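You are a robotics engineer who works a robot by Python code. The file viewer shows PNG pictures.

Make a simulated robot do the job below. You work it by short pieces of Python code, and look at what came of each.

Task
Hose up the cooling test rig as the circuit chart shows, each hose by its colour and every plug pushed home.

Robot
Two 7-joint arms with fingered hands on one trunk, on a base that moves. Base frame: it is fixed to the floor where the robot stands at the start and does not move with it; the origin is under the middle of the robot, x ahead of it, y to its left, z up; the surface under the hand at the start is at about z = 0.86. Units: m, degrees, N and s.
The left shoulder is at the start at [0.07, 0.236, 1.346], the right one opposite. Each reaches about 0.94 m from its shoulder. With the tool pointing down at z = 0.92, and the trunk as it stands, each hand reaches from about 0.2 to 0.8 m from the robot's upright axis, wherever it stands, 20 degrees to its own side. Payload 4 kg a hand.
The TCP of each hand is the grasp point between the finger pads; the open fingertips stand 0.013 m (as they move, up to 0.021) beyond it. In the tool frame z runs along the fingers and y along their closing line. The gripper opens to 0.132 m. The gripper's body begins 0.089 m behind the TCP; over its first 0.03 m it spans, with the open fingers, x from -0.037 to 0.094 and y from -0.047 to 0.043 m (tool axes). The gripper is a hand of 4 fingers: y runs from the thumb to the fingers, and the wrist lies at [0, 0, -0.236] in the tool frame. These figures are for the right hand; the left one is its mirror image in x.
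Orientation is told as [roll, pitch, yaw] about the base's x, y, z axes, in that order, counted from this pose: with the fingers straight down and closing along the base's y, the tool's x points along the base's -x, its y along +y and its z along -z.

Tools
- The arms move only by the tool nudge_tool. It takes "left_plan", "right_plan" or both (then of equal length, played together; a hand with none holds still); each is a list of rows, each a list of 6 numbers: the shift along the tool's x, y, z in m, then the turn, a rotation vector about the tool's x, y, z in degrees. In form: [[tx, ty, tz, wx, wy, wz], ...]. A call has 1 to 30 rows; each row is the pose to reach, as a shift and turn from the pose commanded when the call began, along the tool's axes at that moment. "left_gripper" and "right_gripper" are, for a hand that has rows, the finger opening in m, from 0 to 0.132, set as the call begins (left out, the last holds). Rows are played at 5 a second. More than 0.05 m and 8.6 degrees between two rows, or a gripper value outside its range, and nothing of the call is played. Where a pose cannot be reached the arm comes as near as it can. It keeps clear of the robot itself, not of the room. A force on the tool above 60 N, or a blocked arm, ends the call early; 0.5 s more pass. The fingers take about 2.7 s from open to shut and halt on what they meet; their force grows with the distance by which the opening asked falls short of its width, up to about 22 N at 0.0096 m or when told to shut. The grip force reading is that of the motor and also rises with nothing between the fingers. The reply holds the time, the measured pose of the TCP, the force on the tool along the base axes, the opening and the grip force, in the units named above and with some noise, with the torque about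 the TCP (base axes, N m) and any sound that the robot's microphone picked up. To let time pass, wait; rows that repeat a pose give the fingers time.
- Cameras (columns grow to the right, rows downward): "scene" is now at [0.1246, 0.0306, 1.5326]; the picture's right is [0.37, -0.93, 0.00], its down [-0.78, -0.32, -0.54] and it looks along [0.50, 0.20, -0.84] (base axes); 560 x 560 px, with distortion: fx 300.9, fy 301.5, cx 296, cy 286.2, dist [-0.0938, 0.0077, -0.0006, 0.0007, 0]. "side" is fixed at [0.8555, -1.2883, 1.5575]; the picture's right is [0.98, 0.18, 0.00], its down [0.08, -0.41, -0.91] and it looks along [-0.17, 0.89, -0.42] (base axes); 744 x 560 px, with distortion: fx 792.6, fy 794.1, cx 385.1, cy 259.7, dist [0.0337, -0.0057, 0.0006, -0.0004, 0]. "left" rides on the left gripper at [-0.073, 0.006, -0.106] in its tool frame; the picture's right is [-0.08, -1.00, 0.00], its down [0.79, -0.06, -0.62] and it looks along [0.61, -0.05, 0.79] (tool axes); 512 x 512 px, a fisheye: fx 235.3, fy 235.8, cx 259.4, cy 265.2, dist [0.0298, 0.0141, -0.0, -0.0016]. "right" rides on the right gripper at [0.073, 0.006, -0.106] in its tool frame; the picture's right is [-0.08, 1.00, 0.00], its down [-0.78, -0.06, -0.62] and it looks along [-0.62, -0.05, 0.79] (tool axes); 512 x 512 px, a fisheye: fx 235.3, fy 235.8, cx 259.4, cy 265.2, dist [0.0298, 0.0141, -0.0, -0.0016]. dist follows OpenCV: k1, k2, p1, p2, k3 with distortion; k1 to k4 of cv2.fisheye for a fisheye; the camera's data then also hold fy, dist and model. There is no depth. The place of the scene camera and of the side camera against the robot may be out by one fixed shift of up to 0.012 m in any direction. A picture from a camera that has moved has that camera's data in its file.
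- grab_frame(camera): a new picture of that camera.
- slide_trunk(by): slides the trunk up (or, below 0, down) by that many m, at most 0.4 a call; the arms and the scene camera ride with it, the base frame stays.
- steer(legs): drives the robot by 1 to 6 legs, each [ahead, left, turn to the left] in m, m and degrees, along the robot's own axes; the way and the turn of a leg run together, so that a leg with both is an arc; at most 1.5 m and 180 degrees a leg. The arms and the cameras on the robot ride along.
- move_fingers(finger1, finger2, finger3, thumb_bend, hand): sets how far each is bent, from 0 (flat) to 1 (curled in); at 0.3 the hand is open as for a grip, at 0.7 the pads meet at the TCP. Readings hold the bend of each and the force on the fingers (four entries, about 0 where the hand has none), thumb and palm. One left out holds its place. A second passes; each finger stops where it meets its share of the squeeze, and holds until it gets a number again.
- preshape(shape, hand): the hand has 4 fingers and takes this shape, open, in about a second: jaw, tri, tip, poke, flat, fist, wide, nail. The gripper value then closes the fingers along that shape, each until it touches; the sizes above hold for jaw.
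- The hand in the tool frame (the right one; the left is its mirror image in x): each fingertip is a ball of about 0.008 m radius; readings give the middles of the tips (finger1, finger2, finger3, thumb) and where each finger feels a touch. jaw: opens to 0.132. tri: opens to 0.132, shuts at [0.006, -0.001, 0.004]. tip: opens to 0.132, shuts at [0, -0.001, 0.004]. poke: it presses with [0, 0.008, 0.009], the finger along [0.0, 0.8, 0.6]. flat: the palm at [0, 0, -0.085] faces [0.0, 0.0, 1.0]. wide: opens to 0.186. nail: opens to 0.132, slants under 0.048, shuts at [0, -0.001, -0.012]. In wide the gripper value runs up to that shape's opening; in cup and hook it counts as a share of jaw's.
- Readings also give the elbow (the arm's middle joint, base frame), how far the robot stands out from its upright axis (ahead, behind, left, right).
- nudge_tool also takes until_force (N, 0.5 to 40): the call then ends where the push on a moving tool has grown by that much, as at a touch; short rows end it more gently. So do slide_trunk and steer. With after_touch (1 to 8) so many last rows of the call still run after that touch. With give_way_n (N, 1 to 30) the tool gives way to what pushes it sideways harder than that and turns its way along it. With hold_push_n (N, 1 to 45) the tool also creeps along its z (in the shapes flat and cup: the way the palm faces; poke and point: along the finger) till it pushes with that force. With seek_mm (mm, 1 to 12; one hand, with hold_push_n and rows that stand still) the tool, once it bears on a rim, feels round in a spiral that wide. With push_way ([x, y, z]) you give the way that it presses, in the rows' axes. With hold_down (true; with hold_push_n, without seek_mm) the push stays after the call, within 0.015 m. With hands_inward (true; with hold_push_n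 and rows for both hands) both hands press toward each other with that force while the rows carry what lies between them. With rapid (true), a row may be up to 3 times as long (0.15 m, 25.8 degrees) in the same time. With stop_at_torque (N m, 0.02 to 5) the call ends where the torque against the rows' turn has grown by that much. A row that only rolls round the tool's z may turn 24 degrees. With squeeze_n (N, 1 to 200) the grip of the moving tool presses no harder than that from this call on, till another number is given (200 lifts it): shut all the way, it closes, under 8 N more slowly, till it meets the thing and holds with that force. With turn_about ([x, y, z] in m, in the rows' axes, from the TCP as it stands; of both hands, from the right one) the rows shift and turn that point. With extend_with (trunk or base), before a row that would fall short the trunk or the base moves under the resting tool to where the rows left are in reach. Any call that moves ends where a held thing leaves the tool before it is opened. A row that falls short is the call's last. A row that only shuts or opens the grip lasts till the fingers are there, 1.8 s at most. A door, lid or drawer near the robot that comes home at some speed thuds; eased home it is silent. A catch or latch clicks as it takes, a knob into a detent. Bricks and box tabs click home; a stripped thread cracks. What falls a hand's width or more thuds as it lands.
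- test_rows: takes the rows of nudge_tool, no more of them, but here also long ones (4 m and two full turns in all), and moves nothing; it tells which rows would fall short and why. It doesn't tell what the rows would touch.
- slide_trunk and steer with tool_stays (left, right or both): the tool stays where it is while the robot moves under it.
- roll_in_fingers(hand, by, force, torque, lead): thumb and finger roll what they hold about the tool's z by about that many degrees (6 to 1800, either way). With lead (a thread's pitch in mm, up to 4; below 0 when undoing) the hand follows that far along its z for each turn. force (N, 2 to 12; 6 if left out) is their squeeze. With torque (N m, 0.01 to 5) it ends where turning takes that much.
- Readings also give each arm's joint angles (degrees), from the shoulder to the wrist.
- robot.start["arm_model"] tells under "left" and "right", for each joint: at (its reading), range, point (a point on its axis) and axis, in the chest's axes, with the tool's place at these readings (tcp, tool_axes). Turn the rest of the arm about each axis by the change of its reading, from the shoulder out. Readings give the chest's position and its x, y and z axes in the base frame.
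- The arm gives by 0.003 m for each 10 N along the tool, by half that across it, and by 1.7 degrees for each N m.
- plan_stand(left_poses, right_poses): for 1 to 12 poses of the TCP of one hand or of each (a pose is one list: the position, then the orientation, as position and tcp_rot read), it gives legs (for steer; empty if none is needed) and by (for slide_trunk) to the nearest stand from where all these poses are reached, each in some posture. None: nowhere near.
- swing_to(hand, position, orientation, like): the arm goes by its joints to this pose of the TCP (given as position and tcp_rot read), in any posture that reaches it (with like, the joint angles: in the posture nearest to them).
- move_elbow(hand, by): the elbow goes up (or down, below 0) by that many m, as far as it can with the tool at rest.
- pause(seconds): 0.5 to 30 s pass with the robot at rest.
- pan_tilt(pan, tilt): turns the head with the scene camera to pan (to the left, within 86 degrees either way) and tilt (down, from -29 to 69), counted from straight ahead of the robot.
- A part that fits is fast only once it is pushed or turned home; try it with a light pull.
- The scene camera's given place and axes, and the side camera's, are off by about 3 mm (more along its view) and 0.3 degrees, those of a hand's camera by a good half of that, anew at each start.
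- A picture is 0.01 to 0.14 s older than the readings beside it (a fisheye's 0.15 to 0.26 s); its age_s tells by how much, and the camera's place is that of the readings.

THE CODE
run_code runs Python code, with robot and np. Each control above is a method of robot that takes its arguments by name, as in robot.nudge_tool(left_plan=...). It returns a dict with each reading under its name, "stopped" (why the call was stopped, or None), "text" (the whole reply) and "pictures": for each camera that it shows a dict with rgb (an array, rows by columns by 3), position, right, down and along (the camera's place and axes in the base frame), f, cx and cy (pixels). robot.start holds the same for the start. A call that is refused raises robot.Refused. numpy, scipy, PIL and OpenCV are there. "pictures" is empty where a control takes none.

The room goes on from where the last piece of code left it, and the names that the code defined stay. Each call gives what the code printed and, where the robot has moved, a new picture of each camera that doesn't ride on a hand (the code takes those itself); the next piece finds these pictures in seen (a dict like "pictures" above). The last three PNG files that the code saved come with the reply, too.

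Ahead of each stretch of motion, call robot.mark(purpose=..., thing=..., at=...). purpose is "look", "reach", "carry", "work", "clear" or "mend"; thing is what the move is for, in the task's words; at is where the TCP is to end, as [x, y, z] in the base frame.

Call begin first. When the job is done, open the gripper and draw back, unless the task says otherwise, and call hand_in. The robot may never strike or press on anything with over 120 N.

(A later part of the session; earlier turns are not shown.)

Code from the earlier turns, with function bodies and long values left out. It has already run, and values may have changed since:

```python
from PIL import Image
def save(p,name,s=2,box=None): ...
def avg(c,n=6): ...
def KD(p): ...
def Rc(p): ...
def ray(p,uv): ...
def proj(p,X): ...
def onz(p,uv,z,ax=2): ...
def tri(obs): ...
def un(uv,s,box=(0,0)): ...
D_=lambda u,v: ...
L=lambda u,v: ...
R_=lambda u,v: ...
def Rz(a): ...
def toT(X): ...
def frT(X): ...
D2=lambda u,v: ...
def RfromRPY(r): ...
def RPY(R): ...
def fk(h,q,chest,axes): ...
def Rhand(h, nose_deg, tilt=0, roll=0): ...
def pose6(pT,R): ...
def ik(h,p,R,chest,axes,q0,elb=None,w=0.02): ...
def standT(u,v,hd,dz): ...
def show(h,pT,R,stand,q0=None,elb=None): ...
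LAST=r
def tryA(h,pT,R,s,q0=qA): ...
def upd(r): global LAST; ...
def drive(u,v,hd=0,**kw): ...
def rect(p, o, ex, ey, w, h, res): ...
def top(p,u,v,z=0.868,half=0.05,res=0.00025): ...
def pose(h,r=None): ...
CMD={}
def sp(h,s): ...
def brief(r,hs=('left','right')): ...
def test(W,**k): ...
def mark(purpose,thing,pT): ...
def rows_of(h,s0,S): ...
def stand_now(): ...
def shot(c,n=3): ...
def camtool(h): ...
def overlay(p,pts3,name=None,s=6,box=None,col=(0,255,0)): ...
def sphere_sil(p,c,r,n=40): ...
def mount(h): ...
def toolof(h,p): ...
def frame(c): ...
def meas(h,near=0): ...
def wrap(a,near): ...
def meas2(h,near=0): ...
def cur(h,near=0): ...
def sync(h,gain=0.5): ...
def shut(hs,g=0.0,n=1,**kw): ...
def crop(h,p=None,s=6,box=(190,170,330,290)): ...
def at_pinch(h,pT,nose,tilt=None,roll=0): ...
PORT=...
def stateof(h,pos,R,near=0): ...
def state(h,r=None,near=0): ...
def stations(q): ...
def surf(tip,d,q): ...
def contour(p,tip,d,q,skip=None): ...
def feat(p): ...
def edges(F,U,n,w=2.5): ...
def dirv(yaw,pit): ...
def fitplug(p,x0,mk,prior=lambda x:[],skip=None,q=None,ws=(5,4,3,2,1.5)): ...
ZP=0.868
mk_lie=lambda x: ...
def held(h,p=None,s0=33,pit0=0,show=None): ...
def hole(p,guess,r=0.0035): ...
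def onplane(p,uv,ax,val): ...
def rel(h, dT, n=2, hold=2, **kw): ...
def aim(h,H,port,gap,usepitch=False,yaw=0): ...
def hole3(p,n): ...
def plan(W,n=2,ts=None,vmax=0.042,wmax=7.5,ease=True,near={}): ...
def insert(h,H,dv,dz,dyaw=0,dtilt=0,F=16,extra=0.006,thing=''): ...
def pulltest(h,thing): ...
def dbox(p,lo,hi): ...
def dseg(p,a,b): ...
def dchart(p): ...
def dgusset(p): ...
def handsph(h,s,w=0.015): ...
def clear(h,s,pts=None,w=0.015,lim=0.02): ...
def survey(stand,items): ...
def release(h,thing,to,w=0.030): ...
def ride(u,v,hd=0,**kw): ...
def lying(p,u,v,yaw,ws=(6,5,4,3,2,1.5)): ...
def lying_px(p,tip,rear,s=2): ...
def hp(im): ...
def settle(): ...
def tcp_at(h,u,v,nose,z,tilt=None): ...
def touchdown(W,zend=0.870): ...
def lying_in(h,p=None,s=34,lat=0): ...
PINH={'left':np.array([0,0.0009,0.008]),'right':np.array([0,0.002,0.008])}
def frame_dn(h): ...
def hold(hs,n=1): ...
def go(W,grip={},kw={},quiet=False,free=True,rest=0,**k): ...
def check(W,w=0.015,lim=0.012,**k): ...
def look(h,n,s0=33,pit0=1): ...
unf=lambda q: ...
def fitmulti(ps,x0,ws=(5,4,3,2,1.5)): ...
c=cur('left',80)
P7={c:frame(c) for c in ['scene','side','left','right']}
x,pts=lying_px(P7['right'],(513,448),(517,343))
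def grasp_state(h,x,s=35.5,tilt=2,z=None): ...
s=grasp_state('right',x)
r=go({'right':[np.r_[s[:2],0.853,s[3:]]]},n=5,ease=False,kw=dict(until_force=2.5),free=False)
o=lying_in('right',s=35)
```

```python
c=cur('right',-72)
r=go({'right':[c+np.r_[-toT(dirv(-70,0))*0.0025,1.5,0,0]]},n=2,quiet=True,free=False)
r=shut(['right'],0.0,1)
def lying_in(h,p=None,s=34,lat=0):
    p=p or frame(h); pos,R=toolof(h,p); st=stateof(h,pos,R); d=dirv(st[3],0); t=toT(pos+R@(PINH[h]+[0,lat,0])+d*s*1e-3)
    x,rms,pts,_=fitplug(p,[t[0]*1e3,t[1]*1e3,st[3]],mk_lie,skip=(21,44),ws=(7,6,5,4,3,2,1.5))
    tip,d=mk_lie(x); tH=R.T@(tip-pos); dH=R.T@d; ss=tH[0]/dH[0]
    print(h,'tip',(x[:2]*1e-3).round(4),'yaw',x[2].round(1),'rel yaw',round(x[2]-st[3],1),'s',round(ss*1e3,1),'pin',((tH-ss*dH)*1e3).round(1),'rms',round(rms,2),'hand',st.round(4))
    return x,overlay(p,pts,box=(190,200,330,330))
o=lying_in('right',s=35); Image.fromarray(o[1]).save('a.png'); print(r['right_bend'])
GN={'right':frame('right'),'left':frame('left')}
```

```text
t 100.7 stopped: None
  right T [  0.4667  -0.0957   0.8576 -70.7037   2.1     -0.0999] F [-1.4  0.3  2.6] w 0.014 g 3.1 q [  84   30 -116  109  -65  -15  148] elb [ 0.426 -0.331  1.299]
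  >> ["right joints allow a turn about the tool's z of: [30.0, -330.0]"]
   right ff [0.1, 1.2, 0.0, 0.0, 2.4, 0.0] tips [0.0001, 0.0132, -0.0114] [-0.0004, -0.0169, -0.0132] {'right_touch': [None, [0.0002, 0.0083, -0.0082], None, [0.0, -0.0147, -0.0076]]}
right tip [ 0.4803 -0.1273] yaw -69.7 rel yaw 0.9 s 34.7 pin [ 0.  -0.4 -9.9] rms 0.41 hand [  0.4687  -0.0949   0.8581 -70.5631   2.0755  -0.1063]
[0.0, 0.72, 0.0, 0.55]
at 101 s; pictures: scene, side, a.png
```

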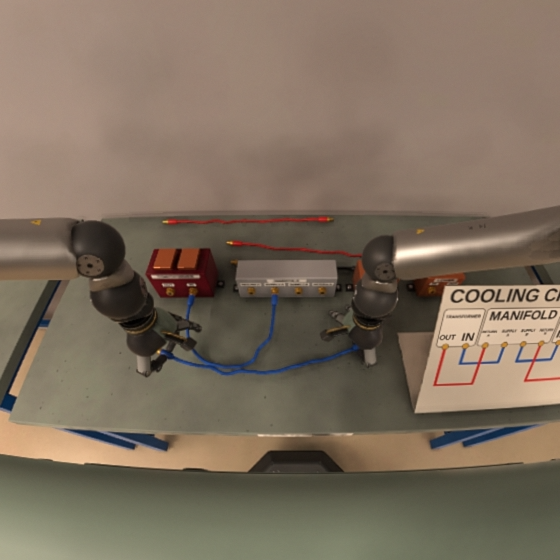

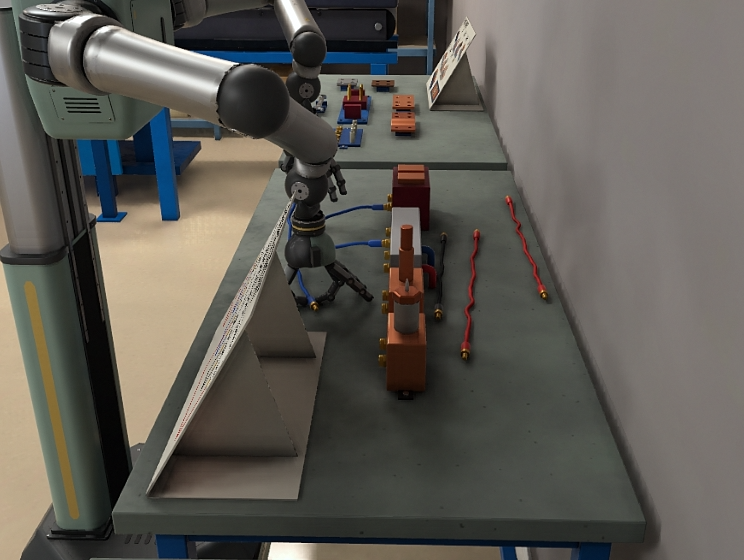

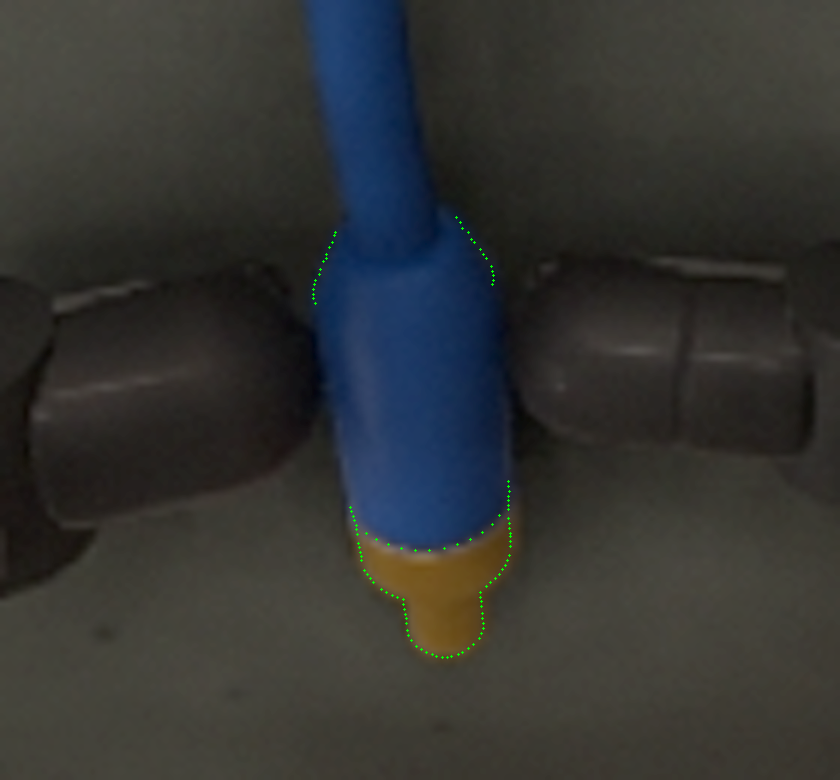

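```python
r=shut(['left','right'],0.0,4,squeeze_n=200)
print(r['left_bend'],r['right_bend'])
o=lying_in('right',s=35)
Image.fromarray(np.hstack([crop('left',box=(190,200,330,330)),o[1]])).save('a.png')
```

```text
t 102.7 stopped: None
  left T [ 0.4149  0.3208  0.9401 67.322   2.1001  0.5996] F [-1.2  0.3  0.2] w 0.0051 g 22.3 q [  99   56 -121  130  -70  -12  139] elb [0.332 0.556 1.363]
  right T [  0.4705  -0.0937   0.8596 -70.6503   1.9007   1.4992] F [3.5 1.9 5.7] w 0.0087 g 21.5 q [  84   30 -116  110  -65  -16  149] elb [ 0.422 -0.339  1.302]
  >> ["left joints allow a turn about the tool's z of: [310.0, -30.0]", "right joints allow a turn about the tool's z of: [30.0, -330.0]"]
   left ff [0.0, 18.8, 0.0, 0.0, 18.4, 0.0] tips [-0.0005, 0.0103, -0.0097] [-0.0004, -0.0151, -0.0113] {'left_touch': [None, [-0.0012, 0.0051, -0.0029], None, [0.0014, -0.0095, -0.0029]]}
   right ff [5.4, 18.7, 2.0, 0.0, 18.6, 0.0] tips [0.0002, 0.0114, -0.0119] [-0.0003, -0.0154, -0.0132] {'right_touch': [[0.0226, 0.0936, 0.0013], [-0.0004, 0.0059, -0.0116], [-0.0229, 0.0921, 0.0032], [-0.0006, -0.0094, -0.0127]]}
[0.26, 0.73, 0.26, 0.57] [0.09, 0.74, 0.11, 0.9]
right tip [ 0.483  -0.1281] yaw -69.3 rel yaw 1.4 s 37.2 pin [ 0.  -0.8 -7.2] rms 0.56 hand [  0.4708  -0.0932   0.8608 -70.7339   1.9906   1.3916]
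at 103 s; pictures: scene, side, a.png
```

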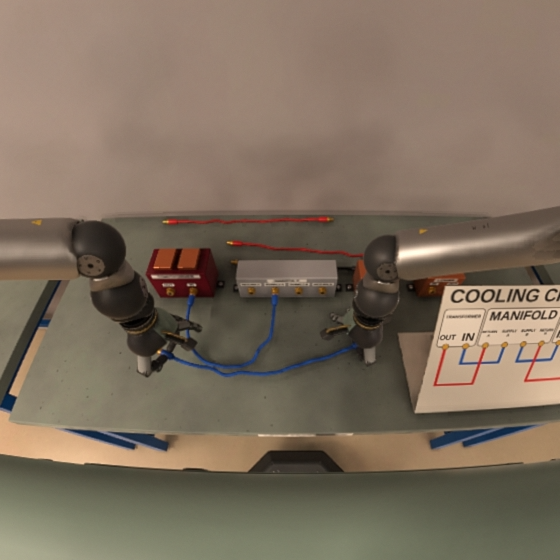

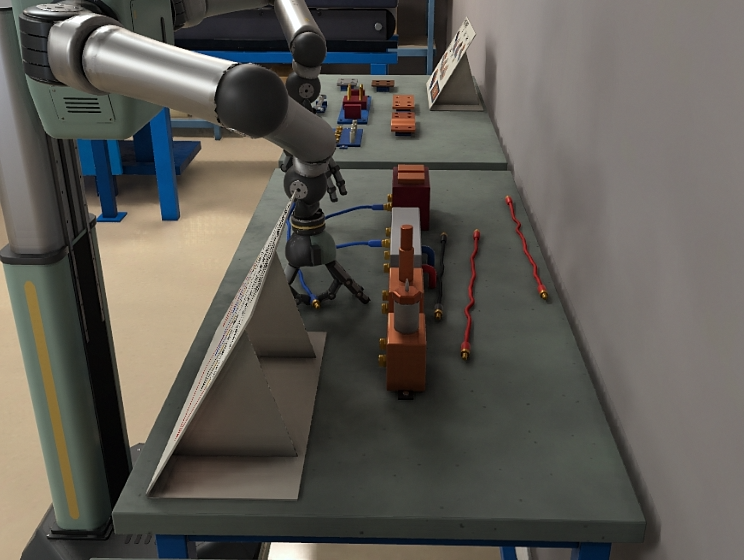

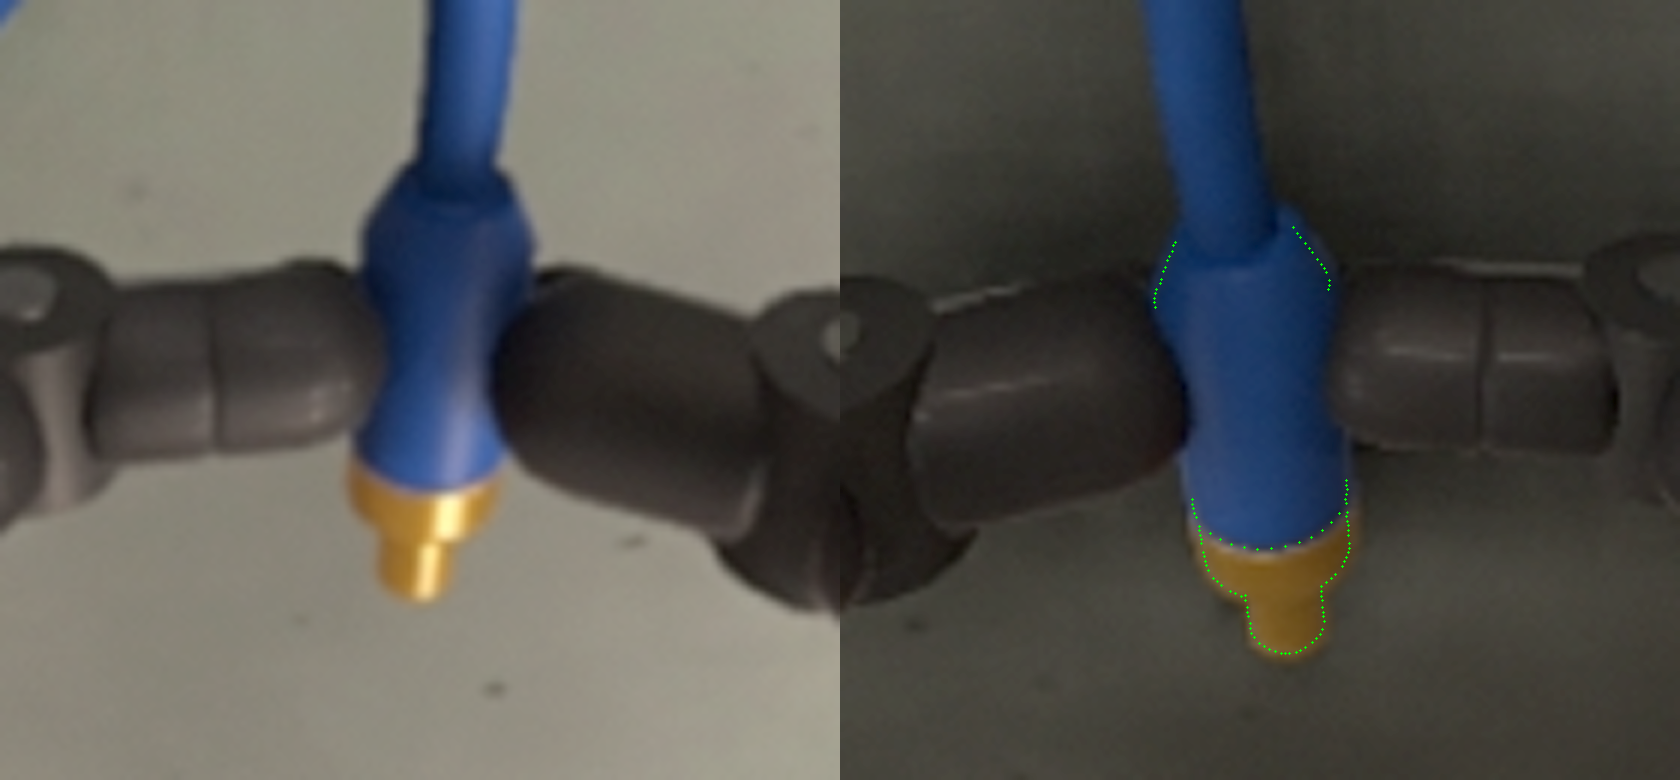

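```python
MODE={'left':'nail','right':'nail'}; SPARE={'left':0.26,'right':0.26}
def handsph(h,s,w=0.015):
    p,R=sp(h,s); sx=-1 if h=='left' else 1; o=(w-0.015)/2
    L=[([0,0,-0.236],0.045),([0,0,-0.2],0.036),([0,0,-0.165],0.036),([0,0,-0.12],0.043),([sx*0.078,0.006,-0.112],0.022),
       ([-sx*0.05,0.003,-0.145],0.010),([-sx*0.05,0.003,-0.125],0.010)]
    if MODE[h]=='tip': L+=[([0,0.013+o,0.006],0.009),([0,0.035+o*.8,-0.008],0.009),([0,0.052+o*.4,-0.038],0.011),([0,-0.014-o,0.004],0.009),([0,-0.027-o*.8,-0.018],0.010),([0,-0.052-o*.4,-0.04],0.012),([0,-0.036,-0.07],0.012)]
    else: L+=[([0,0.012+o,-0.011],0.009),([0,0.037+o,-0.017],0.009),([0,0.056+o*.4,-0.045],0.011),([0,-0.015-o,-0.012],0.009),([0,-0.038-o,-0.015],0.010),([0,-0.06-o*.4,-0.042],0.012),([0,-0.04,-0.07],0.012)]
    b=SPARE[h]/0.26
    for x in (-0.023,0.023): L+=[([x,0.102-0.0245*b,-0.012+0.015*b],0.009),([x,0.085-0.012*b,-0.03+0.008*b],0.009),([x,0.065-0.003*b,-0.052+0.003*b],0.010),([x,0.045,-0.075],0.011)]
    return np.array([toT(p+R@np.array(c)) for c,r in L]),np.array([r for c,r in L])
PINH={'left':np.array([0,-0.002,-0.0038]),'right':np.array([0,-0.0015,-0.0115])}
HR=held('right',s0=34,pit0=0); HL=held('left',s0=34,pit0=0)
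CMD['right']=np.array([0.4675,-0.095,0.8573,-70.6,2.05,0])
aR=aim('right',HR,PORT['U1'],0.012); aR[3]=wrap(aR[3],0); print(aR)
W={'left':[[0.425,0.30,0.943,58,2,0],[0.48,0.19,0.948,22,2,0],[0.51,0.12,0.945,0,2,0]],
   'right':[[0.47,-0.096,0.88,-63,2,0],[0.51,-0.118,0.893,-22,2,0],aR]}
check(W,n=16)
```

```text
right s,yaw,pitch,dy,dz [ 33.37 -69.71   0.02   1.08   0.07] rms 0.35 tipT [ 0.4816 -0.1244  0.8722] hand [  0.4708  -0.0932   0.8608 -70.7339   1.9906   1.3916]
left s,yaw,pitch,dy,dz [35.81 67.79 -1.09  0.01  2.53] rms 0.39 tipT [0.4264 0.3553 0.9416] hand [ 0.4147  0.3215  0.941  67.2016  2.1825  0.58  ]
[ 0.5512 -0.1288  0.8881 -1.0251  1.9906  0.    ]
16 rows
  hand gap min 0.086 span [0.425 0.419 0.408 0.396 0.383 0.371 0.358 0.346 0.333 0.32  0.307 0.293 0.279 0.267 0.261 0.259]
16 rows: every row is in reach
left fingertips at the last pose, as now bent (base frame): [[0.477, 0.119, 0.94], [0.488, 0.19, 0.954], [0.523, 0.127, 0.941], [0.484, 0.215, 0.957]]
right fingertips at the last pose, as now bent (base frame): [[0.53, 0.048, 0.891], [0.564, -0.03, 0.9], [0.576, 0.053, 0.893], [0.567, -0.056, 0.901]]
at 103 s; pictures: scene, side
```

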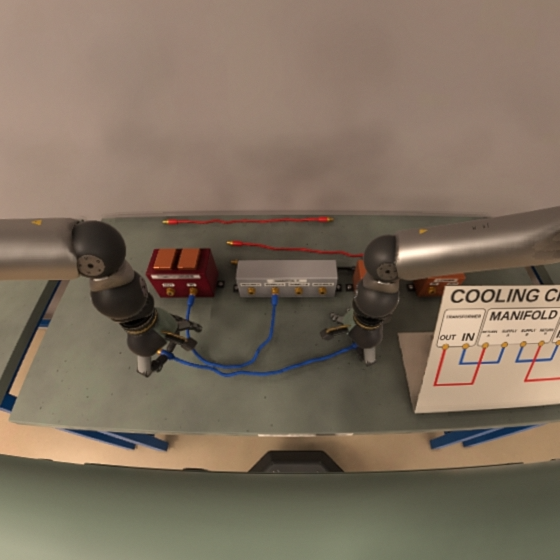

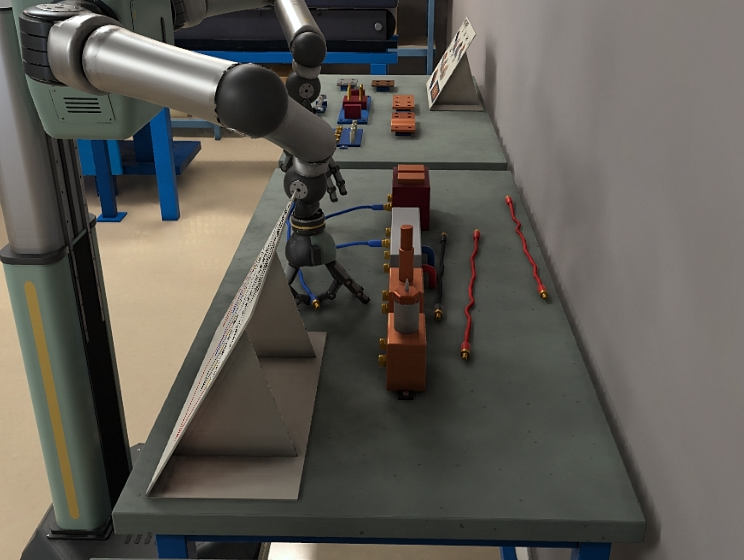

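```python
def look(h,n,s0=34,pit0=0):
    p=frame_dn(h); H=held(h,p,s0=s0,pit0=pit0); X=hole3(p,n); H['hole']=X; print('hole',X,'hole-tip (mm)',((X-H['tip'])*1e3).round(1))
    c=proj(p,frT(H['tip'])).round().astype(int); H['box']=(c[0]-70,c[1]-90,c[0]+70,c[1]+50)
    overlay(p,np.vstack([H['pts'],frT(X)]),'a.png',box=H['box'])
    sd=frame('side'); uv=proj(sd,frT(X)).round().astype(int); save(sd,'b.png',14,(uv[0]-45,uv[1]-25,uv[0]+15,uv[1]+25))
    return H
def tips(r,h): print('  ',h,'ff',r[h+'_finger forces'],'touch',r.get(h+'_touch'),'bend',r[h+'_bend'])
mark("carry","blue hose to UPPER IN and SUPPLY B",aR)
r=go(W,n=18,rest=2)
for h in W: tips(r,h)
H=look('right','U1')
Image.fromarray(crop('left',box=(190,200,330,330))).save('c.png')
```

```text
t 107.3 stopped: None
  left T [0.5132 0.1231 0.9453 1.0084 1.6    0.2999] F [-0.2  0.4  0.4] w 0.0047 g 22.1 q [  97   20 -115  106  -66   -2   86] elb [0.449 0.373 1.376]
  right T [ 0.5532 -0.1299  0.8878 -1.3853  2.1001  0.3997] F [ 0.   0.3 -0.2] w 0.0087 g 22.6 q [  94   31 -123  100  -58   -4   68] elb [ 0.424 -0.342  1.349]
  >> ["left joints allow a turn about the tool's z of: [270.0, -90.0]", "right joints allow a turn about the tool's z of: [110.0, -250.0]"]
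   !! off command left [ 0.0028  0.0029  0.0004  0.9659 -0.4098  0.3423]
   left ff [0.1, 18.7, 0.1, 0.1, 18.3, 0.0] touch [None, [-0.0018, 0.0047, -0.0029], None, [0.0013, -0.0091, -0.0027]] bend [0.26, 0.73, 0.26, 0.57]
   right ff [0.0, 18.7, 0.1, 0.0, 18.6, 0.0] touch [None, [-0.0003, 0.0061, -0.0125], None, [0.0006, -0.0075, -0.0125]] bend [0.18, 0.74, 0.14, 0.9]
right s,yaw,pitch,dy,dz [33.72 -1.65 -0.01  1.34  0.2 ] rms 0.67 tipT [ 0.5855 -0.1305  0.8998] hand [ 0.5522 -0.1293  0.8885 -1.4589  2.1811  0.346 ]
hole [ 0.597  -0.1286  0.9006] hole-tip (mm) [11.6  1.9  0.8]
at 107 s; pictures: scene, side, a.png, b.png, c.png
```

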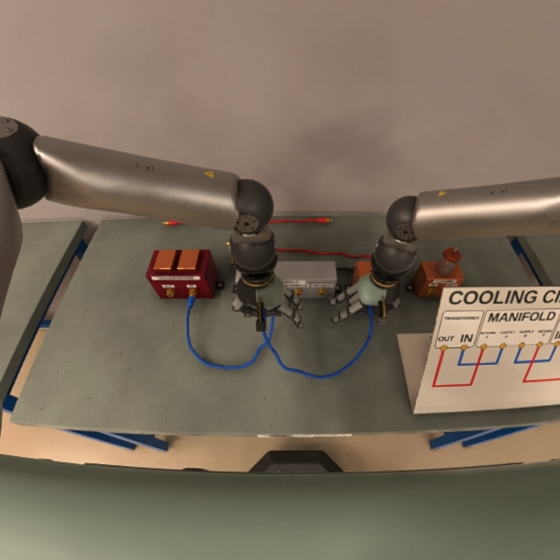

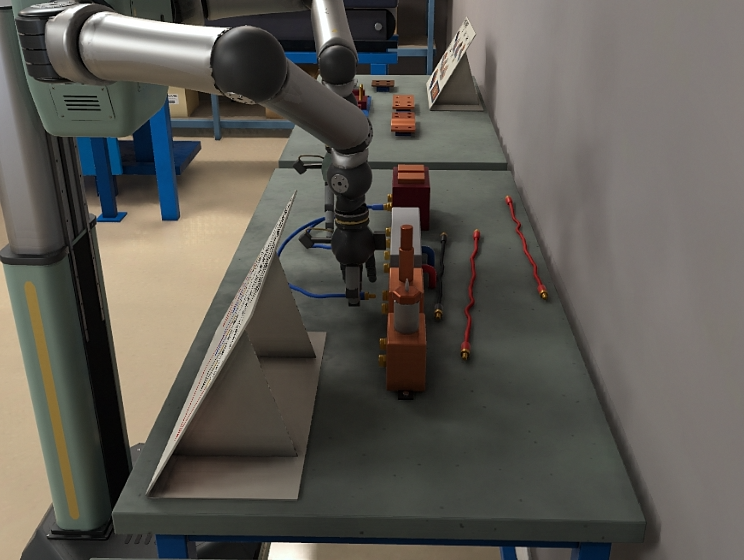

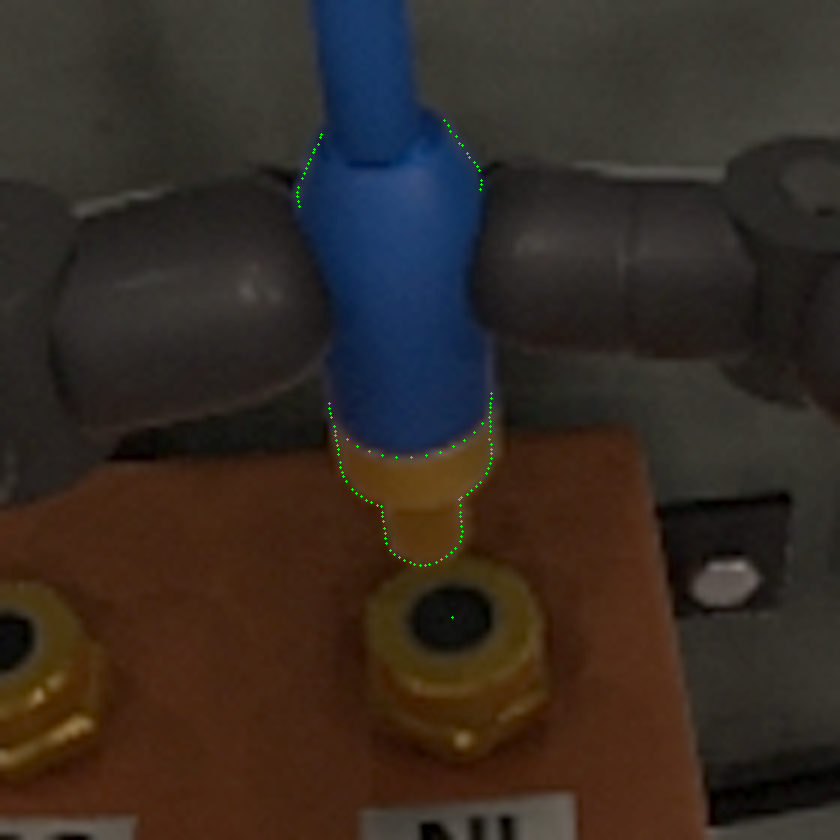

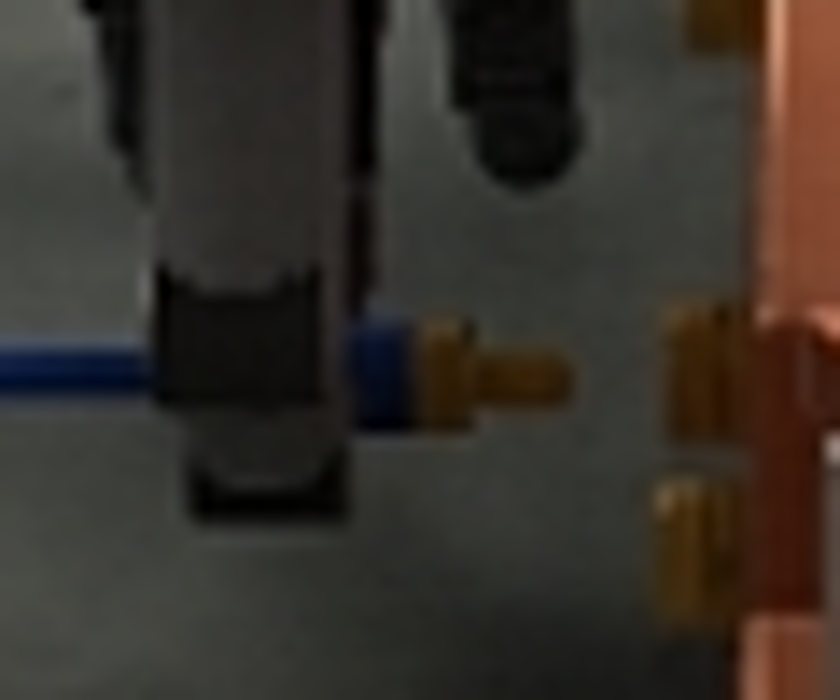

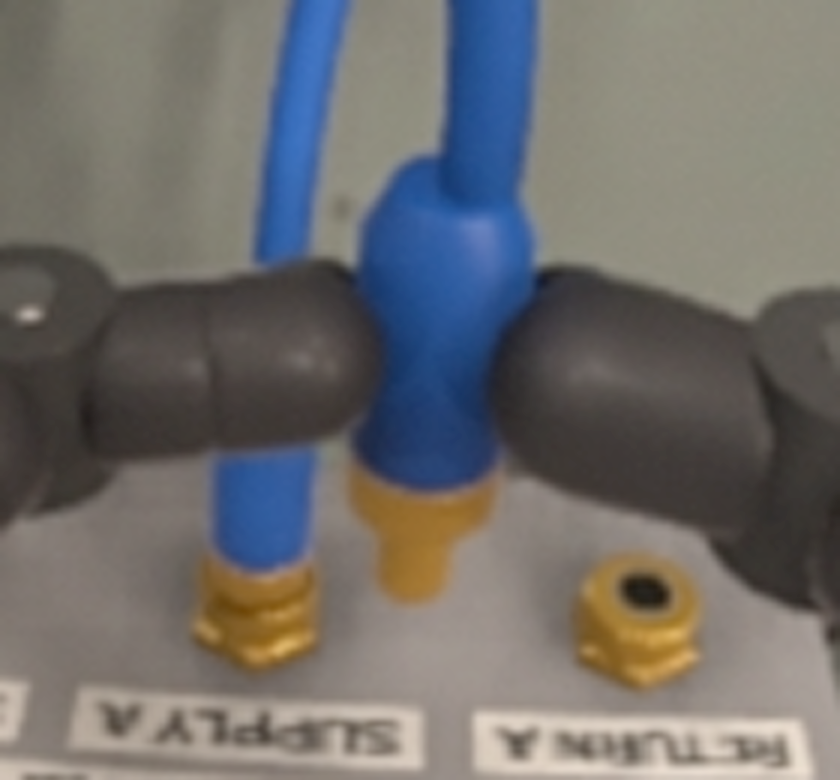

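```python
def insert(h,H,dv,dz,dyaw=0,dtilt=0,droll=0,F=16,extra=0.013,thing=''):
    c=cur(h); gap=H['hole'][0]-H['tip'][0]
    st=H['st']; R1=Rhand(h,st[3]+dyaw,st[4]+dtilt,st[5]+droll); R0_=Rhand(h,*st[3:])
    d=np.r_[np.array([0,dv,dz])-toT((R1-R0_)@H['tipH']),dyaw,dtilt,droll]
    e=np.array([1,0,0,0,0,0.]); L=gap+0.0135+extra
    mark("work",thing,c+d+e*(gap+0.0135))
    S=[c+d*0.7+e*(gap-0.004)*0.5,c+d+e*(gap-0.004)]+[c+d+e*x for x in np.linspace(gap-0.004,L,11)[1:]]
    r=upd(robot.nudge_tool(**{h+'_plan':rows_of(h,c,S)},until_force=F)); CMD.pop(h,None)
    brief(r,[h]); m=meas2(h); print('  depth est (mm)',round((m[0]-st[0]-d[0]-gap)*1e3,1),'hand',m.round(4)); tips(r,h)
    Image.fromarray(crop(h,box=H['box'])).save('a.png')
    return r
r=insert('right',H,0.0017,0.0002,dyaw=1.5,thing="blue hose plug into UPPER IN")
```

```text
t 110.3 stopped: stopped in row 12 (right hand): the force on the tool changed by as much as was asked; the commanded pose now lies on the row's line, as far along as the tool got heard: snap
  right T [ 0.579  -0.1297  0.8892  0.2937  1.8    -0.1999] F [-3.8  0.1  1.9] w 0.009 g 22.1 q [  93   29 -123   93  -58   -1   64] elb [ 0.432 -0.326  1.352]
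  >> ["right joints allow a turn about the tool's z of: [120.0, -240.0]", 'heard: snap', "stopped in row 12 (right hand): the force on the tool changed by as much as was asked; the commanded pose now lies on the row's line, as far along as the tool got"]
  depth est (mm) 14.3 hand [ 0.5781 -0.1291  0.889   0.2824  1.8757 -0.0947]
   right ff [0.0, 19.4, 0.0, 0.1, 20.4, 0.0] touch [None, [-0.0001, 0.0058, -0.012], None, [0.0004, -0.0079, -0.0129]] bend [0.18, 0.74, 0.14, 0.9]
at 110 s; pictures: scene, side, a.png
```

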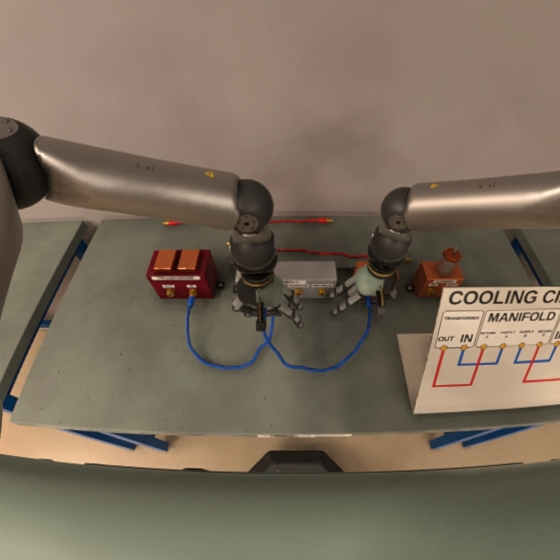

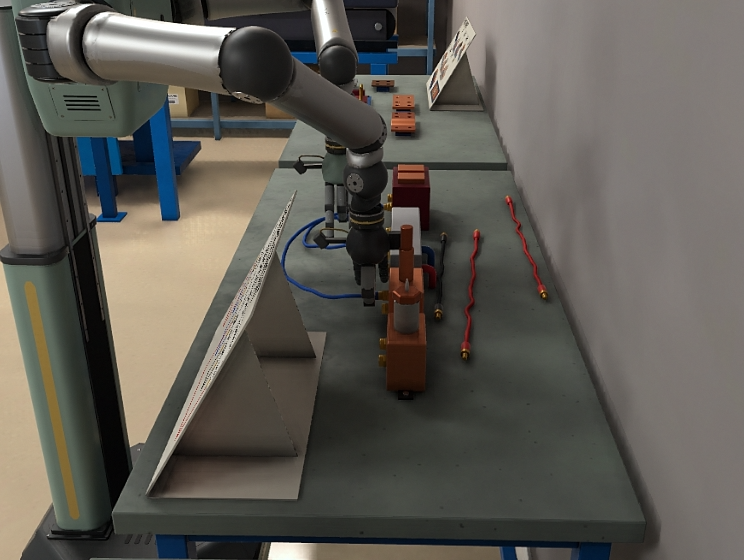

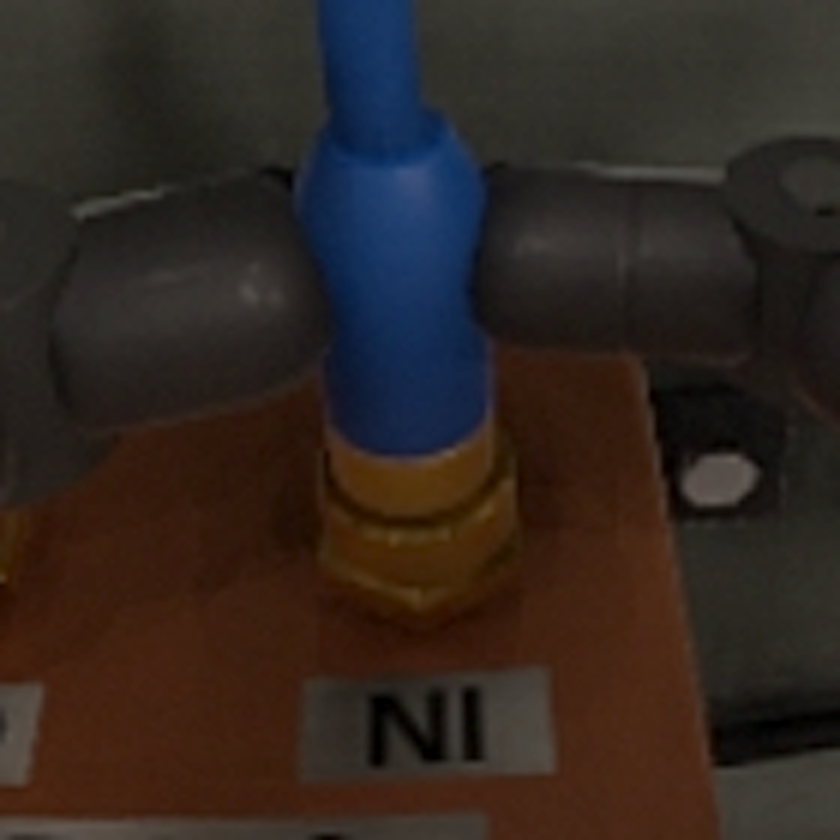

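```python
def pulltest(h,thing,box):
    f=toT(LAST[h+'_wrist_force'])[0]; m0=meas2(h)
    mark("work","light pull on "+thing,m0)
    r=rel(h,[-(4.5-f)/2000,0,0]); m1=meas2(h)
    print('  moved (mm)',((m1-m0)[:3]*1e3).round(1))
    Image.fromarray(crop(h,box=box)).save('b.png')
    return r
r=pulltest('right','the blue plug in UPPER IN',H['box'])
```

```text
t 111.2 stopped: None
  right T [ 0.5783 -0.1281  0.8877  0.2     1.9     0.    ] F [ 4.4 -0.4 -0.4] w 0.0088 g 22.0 q [  93   29 -122   94  -58   -1   64] elb [ 0.433 -0.331  1.349]
  >> ["right joints allow a turn about the tool's z of: [120.0, -240.0]"]
  moved (mm) [-0.8  0.7 -0.8]
at 111 s; pictures: scene, side, b.png
```

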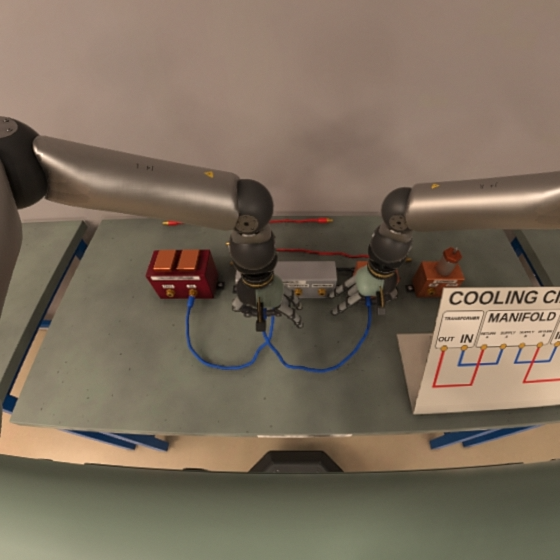

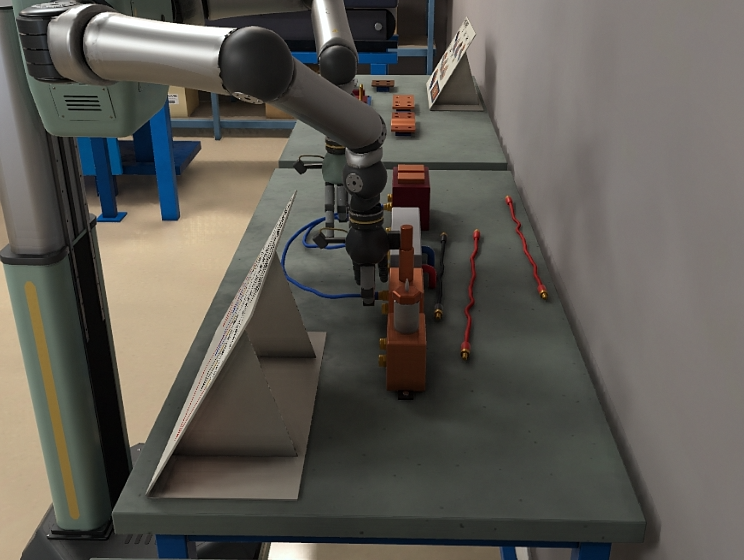

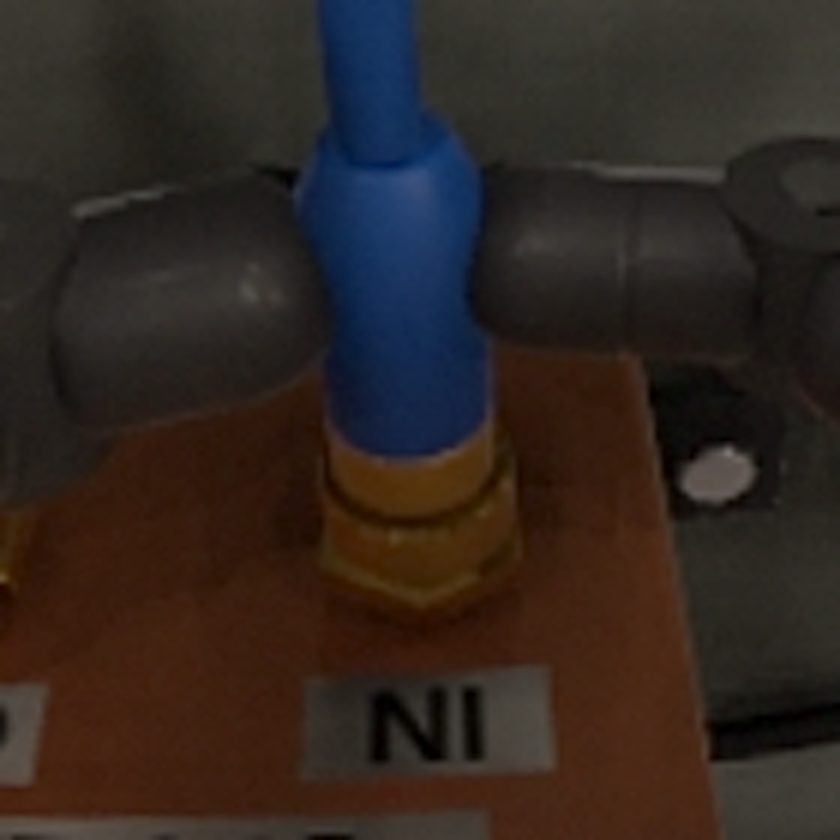

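```python
mark("carry","blue hose plug to SUPPLY B",[0.55,0.046,0.896])
r=upd(robot.move_fingers(finger1=0.0,finger3=0.0,hand='left')); brief(r,['left']); tips(r,'left'); print(r['left_fingertips'])
SPARE['left']=0
CMD.clear()
HL=held('left',s0=35,pit0=0)
```

```text
t 112.2 stopped: None
  left T [0.5133 0.1229 0.9452 1.0084 1.6    0.2999] F [-0.9  0.2 -0.6] w 0.1063 g 18.8 q [  97   20 -115  106  -66   -2   86] elb [0.449 0.373 1.376]
   left ff [0.0, 18.7, 0.0, 0.0, 18.3, 0.0] touch [None, [-0.0009, 0.0044, -0.0029], None, [0.0015, -0.009, -0.0028]] bend [0.0, 0.73, 0.02, 0.57]
[[-0.0233, 0.1033, -0.0126], [-0.0005, 0.0103, -0.0097], [0.023, 0.1015, -0.0129], [-0.0004, -0.0151, -0.0113]]
left s,yaw,pitch,dy,dz [35.69  0.97 -0.87  0.09  2.91] rms 0.37 tipT [0.5483 0.125  0.9457] hand [0.5127 0.1225 0.9454 0.9296 1.5678 0.3806]
at 112 s; pictures: scene, side
```

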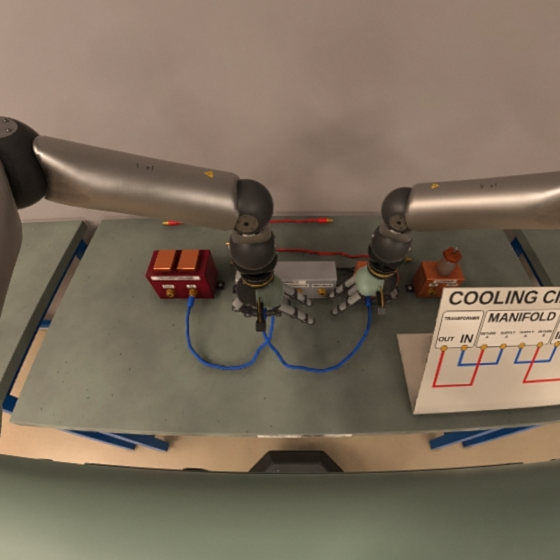

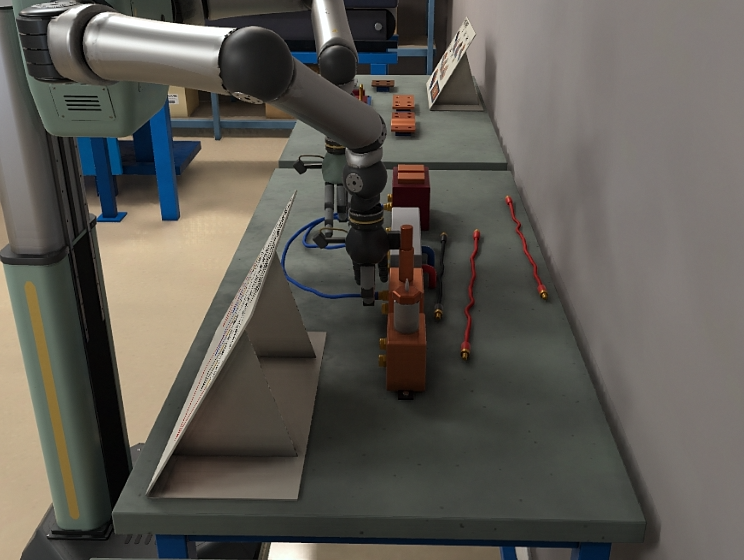

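```python
def go(W,grip={},kw={},quiet=False,free=True,rest=0,wait=0,**k):
    s0,S=plan(W,**k)
    S={h:np.vstack([s0[h][None]]*wait+[S[h]]+[S[h][-1:]]*rest) for h in S}
    N=len(next(iter(S.values())))
    parts=np.array_split(np.arange(N),int(np.ceil(N/30)))
    for j,idx in enumerate(parts):
        a={h+'_plan':rows_of(h,s0[h],S[h][idx]) for h in W}
        if j==0: a.update({h+'_gripper':g for h,g in grip.items()})
        r=upd(robot.nudge_tool(**a,**kw))
        for h in W: s0[h]=S[h][idx[-1]]; CMD[h]=s0[h].copy()
        if r['stopped']:
            for h in W: CMD.pop(h,None)
            break
    if not quiet: brief(r,list(W))
    if free and not r['stopped']:
        for h in W: sync(h)
    return r
def sync(h,gain=0.5):
    if h not in CMD: CMD[h]=meas2(h); return
    m=meas2(h,CMD[h][3]); d=m-CMD[h]
    if np.linalg.norm(d[:3])<0.003 and np.abs(d[3:]).max()<0.8: CMD[h]=CMD[h]+gain*d
    else: print('   !! off command',h,d.round(4)); CMD[h]=m
def unloaded(h):
    # commanded pose of a hand that pulls lightly on a seated plug
    c=meas2(h); c[0]-=toT(LAST[h+'_wrist_force'])[0]/2000; CMD[h]=c; return c.copy()
PINH['left']=np.array([0,-0.002,-0.0015])
HL=held('left',s0=35,pit0=0)
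aL=aim('left',HL,PORT['M3'],0.012); print(aL)
c=unloaded('right'); cl=cur('left')
SPARE['right']=0.1
W={'right':[c+[-0.014,0,0.03,0,0,0],[0.555,-0.132,1.02,-6,2,0],[0.58,-0.14,1.09,-45,2,0]],
   'left':[cl+[0.002,-0.002,0,0,0,0],[0.53,0.07,0.935,0,2,0],aL]}
check(W,w=0.028,ts=[0,0.2,0.52,1])
```

```text
left s,yaw,pitch,dy,dz [35.52  1.01 -0.97  0.11  0.43] rms 0.37 tipT [0.5482 0.125  0.9459] hand [0.5127 0.1225 0.9454 0.9296 1.5678 0.3806]
[ 0.5487  0.0437  0.899  -0.0833  1.5678  0.    ]
15 rows
   right 0 [ 0.574 -0.128  0.889  0.198  1.944  0.019] ikerr 0.0 {'M': (0.004, 14)}
   right 1 [ 0.57  -0.128  0.894  0.198  1.944  0.019] ikerr 0.0 {'M': (0.007, 14)}
  hand gap min 0.022 span [0.264 0.262 0.259 0.254 0.244 0.23  0.221 0.221 0.226 0.232 0.241 0.251 0.26  0.265 0.267]
15 rows: every row is in reach
left fingertips at the last pose, as now bent (base frame): [[0.527, 0.022, 0.911], [0.535, 0.118, 0.909], [0.572, 0.031, 0.912], [0.531, 0.143, 0.911]]
right fingertips at the last pose, as now bent (base frame): [[0.625, 0.034, 1.087], [0.601, -0.039, 1.102], [0.665, 0.011, 1.092], [0.585, -0.06, 1.103]]
at 112 s; pictures: scene, side
```

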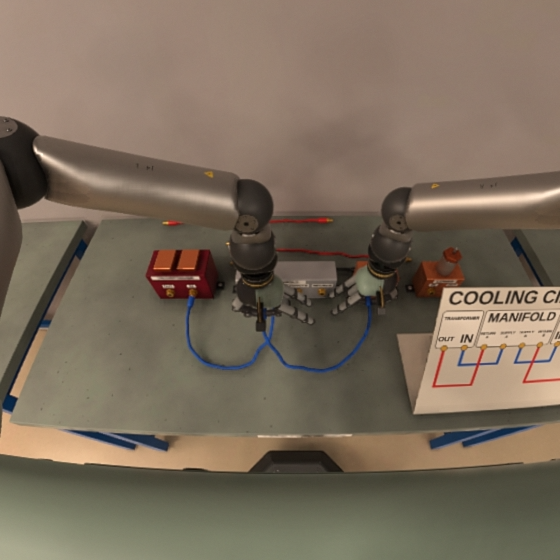

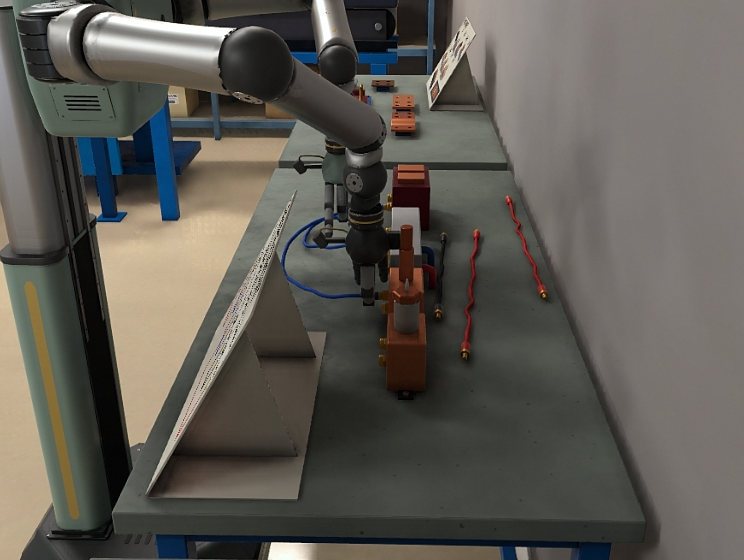

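```python
c=release('right',"blue hose plug in UPPER IN",[0.58,-0.14,1.09],w=0.028); tips(LAST,'right')
SPARE['right']=0
W={'right':[c+[-0.014,0,0.03,0,0,0],[0.555,-0.134,1.02,-6,2,0],[0.58,-0.14,1.09,-45,2,0]],
   'left':[cl+[0.001,-0.001,0,0,0,0],[0.522,0.10,0.943,0,2,0],aL]}
assert LAST['right_grip_width']>0.024
mark("carry","blue hose plug to SUPPLY B",aL)
r=go(W,ts=[0,0.18,0.48,1],n=16,rest=2)
tips(r,'left')
H=look('left','M3',s0=35.5)
```

```text
t 114.3 stopped: None
  right T [ 0.5777 -0.1303  0.8873  0.1934  1.9    -0.1999] F [-0.3 -2.9 -0.4] w 0.0288 g 0.1 q [  93   29 -122   94  -58   -1   64] elb [ 0.432 -0.329  1.35 ]
  >> ["right joints allow a turn about the tool's z of: [120.0, -240.0]"]
   right ff [0.0, 0.0, 3.1, 0.1, 0.1, 0.0] touch [None, None, [-0.0225, 0.1068, -0.006], None] bend [0.02, 0.67, 0.06, 0.5]
t 118.7 stopped: None
  right T [  0.5776  -0.1388   1.0904 -44.6843   1.8001   0.4998] F [-0.1 -0.1 -0.7] w 0.0288 g 0.1 q [ 116   34 -117  104  -74   16  113] elb [ 0.397 -0.353  1.471]
  left T [0.5485 0.0431 0.9009 0.     1.4    0.    ] F [0.8 1.4 0.2] w 0.1064 g 18.6 q [  90    5 -116   86  -64    0   81] elb [0.462 0.287 1.336]
  >> ["left joints allow a turn about the tool's z of: [270.0, -100.0]", "right joints allow a turn about the tool's z of: [60.0, -290.0]"]
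   !! off command right [-0.0029  0.0018  0.      0.3455 -0.1974  0.5377]
   left ff [0.0, 18.5, 0.0, 0.0, 18.4, 0.0] touch [None, [0.0003, 0.0054, -0.0013], None, [-0.0002, -0.0092, -0.003]] bend [0.0, 0.73, 0.0, 0.57]
left s,yaw,pitch,dy,dz [35.38  0.03 -2.02  0.18  0.16] rms 0.43 tipT [0.5843 0.0453 0.9003] hand [ 0.549   0.0435  0.9002 -0.0457  1.4136 -0.0757]
hole [0.597  0.045  0.9005] hole-tip (mm) [12.7 -0.4  0.1]
at 119 s; pictures: scene, side, a.png, b.png
```

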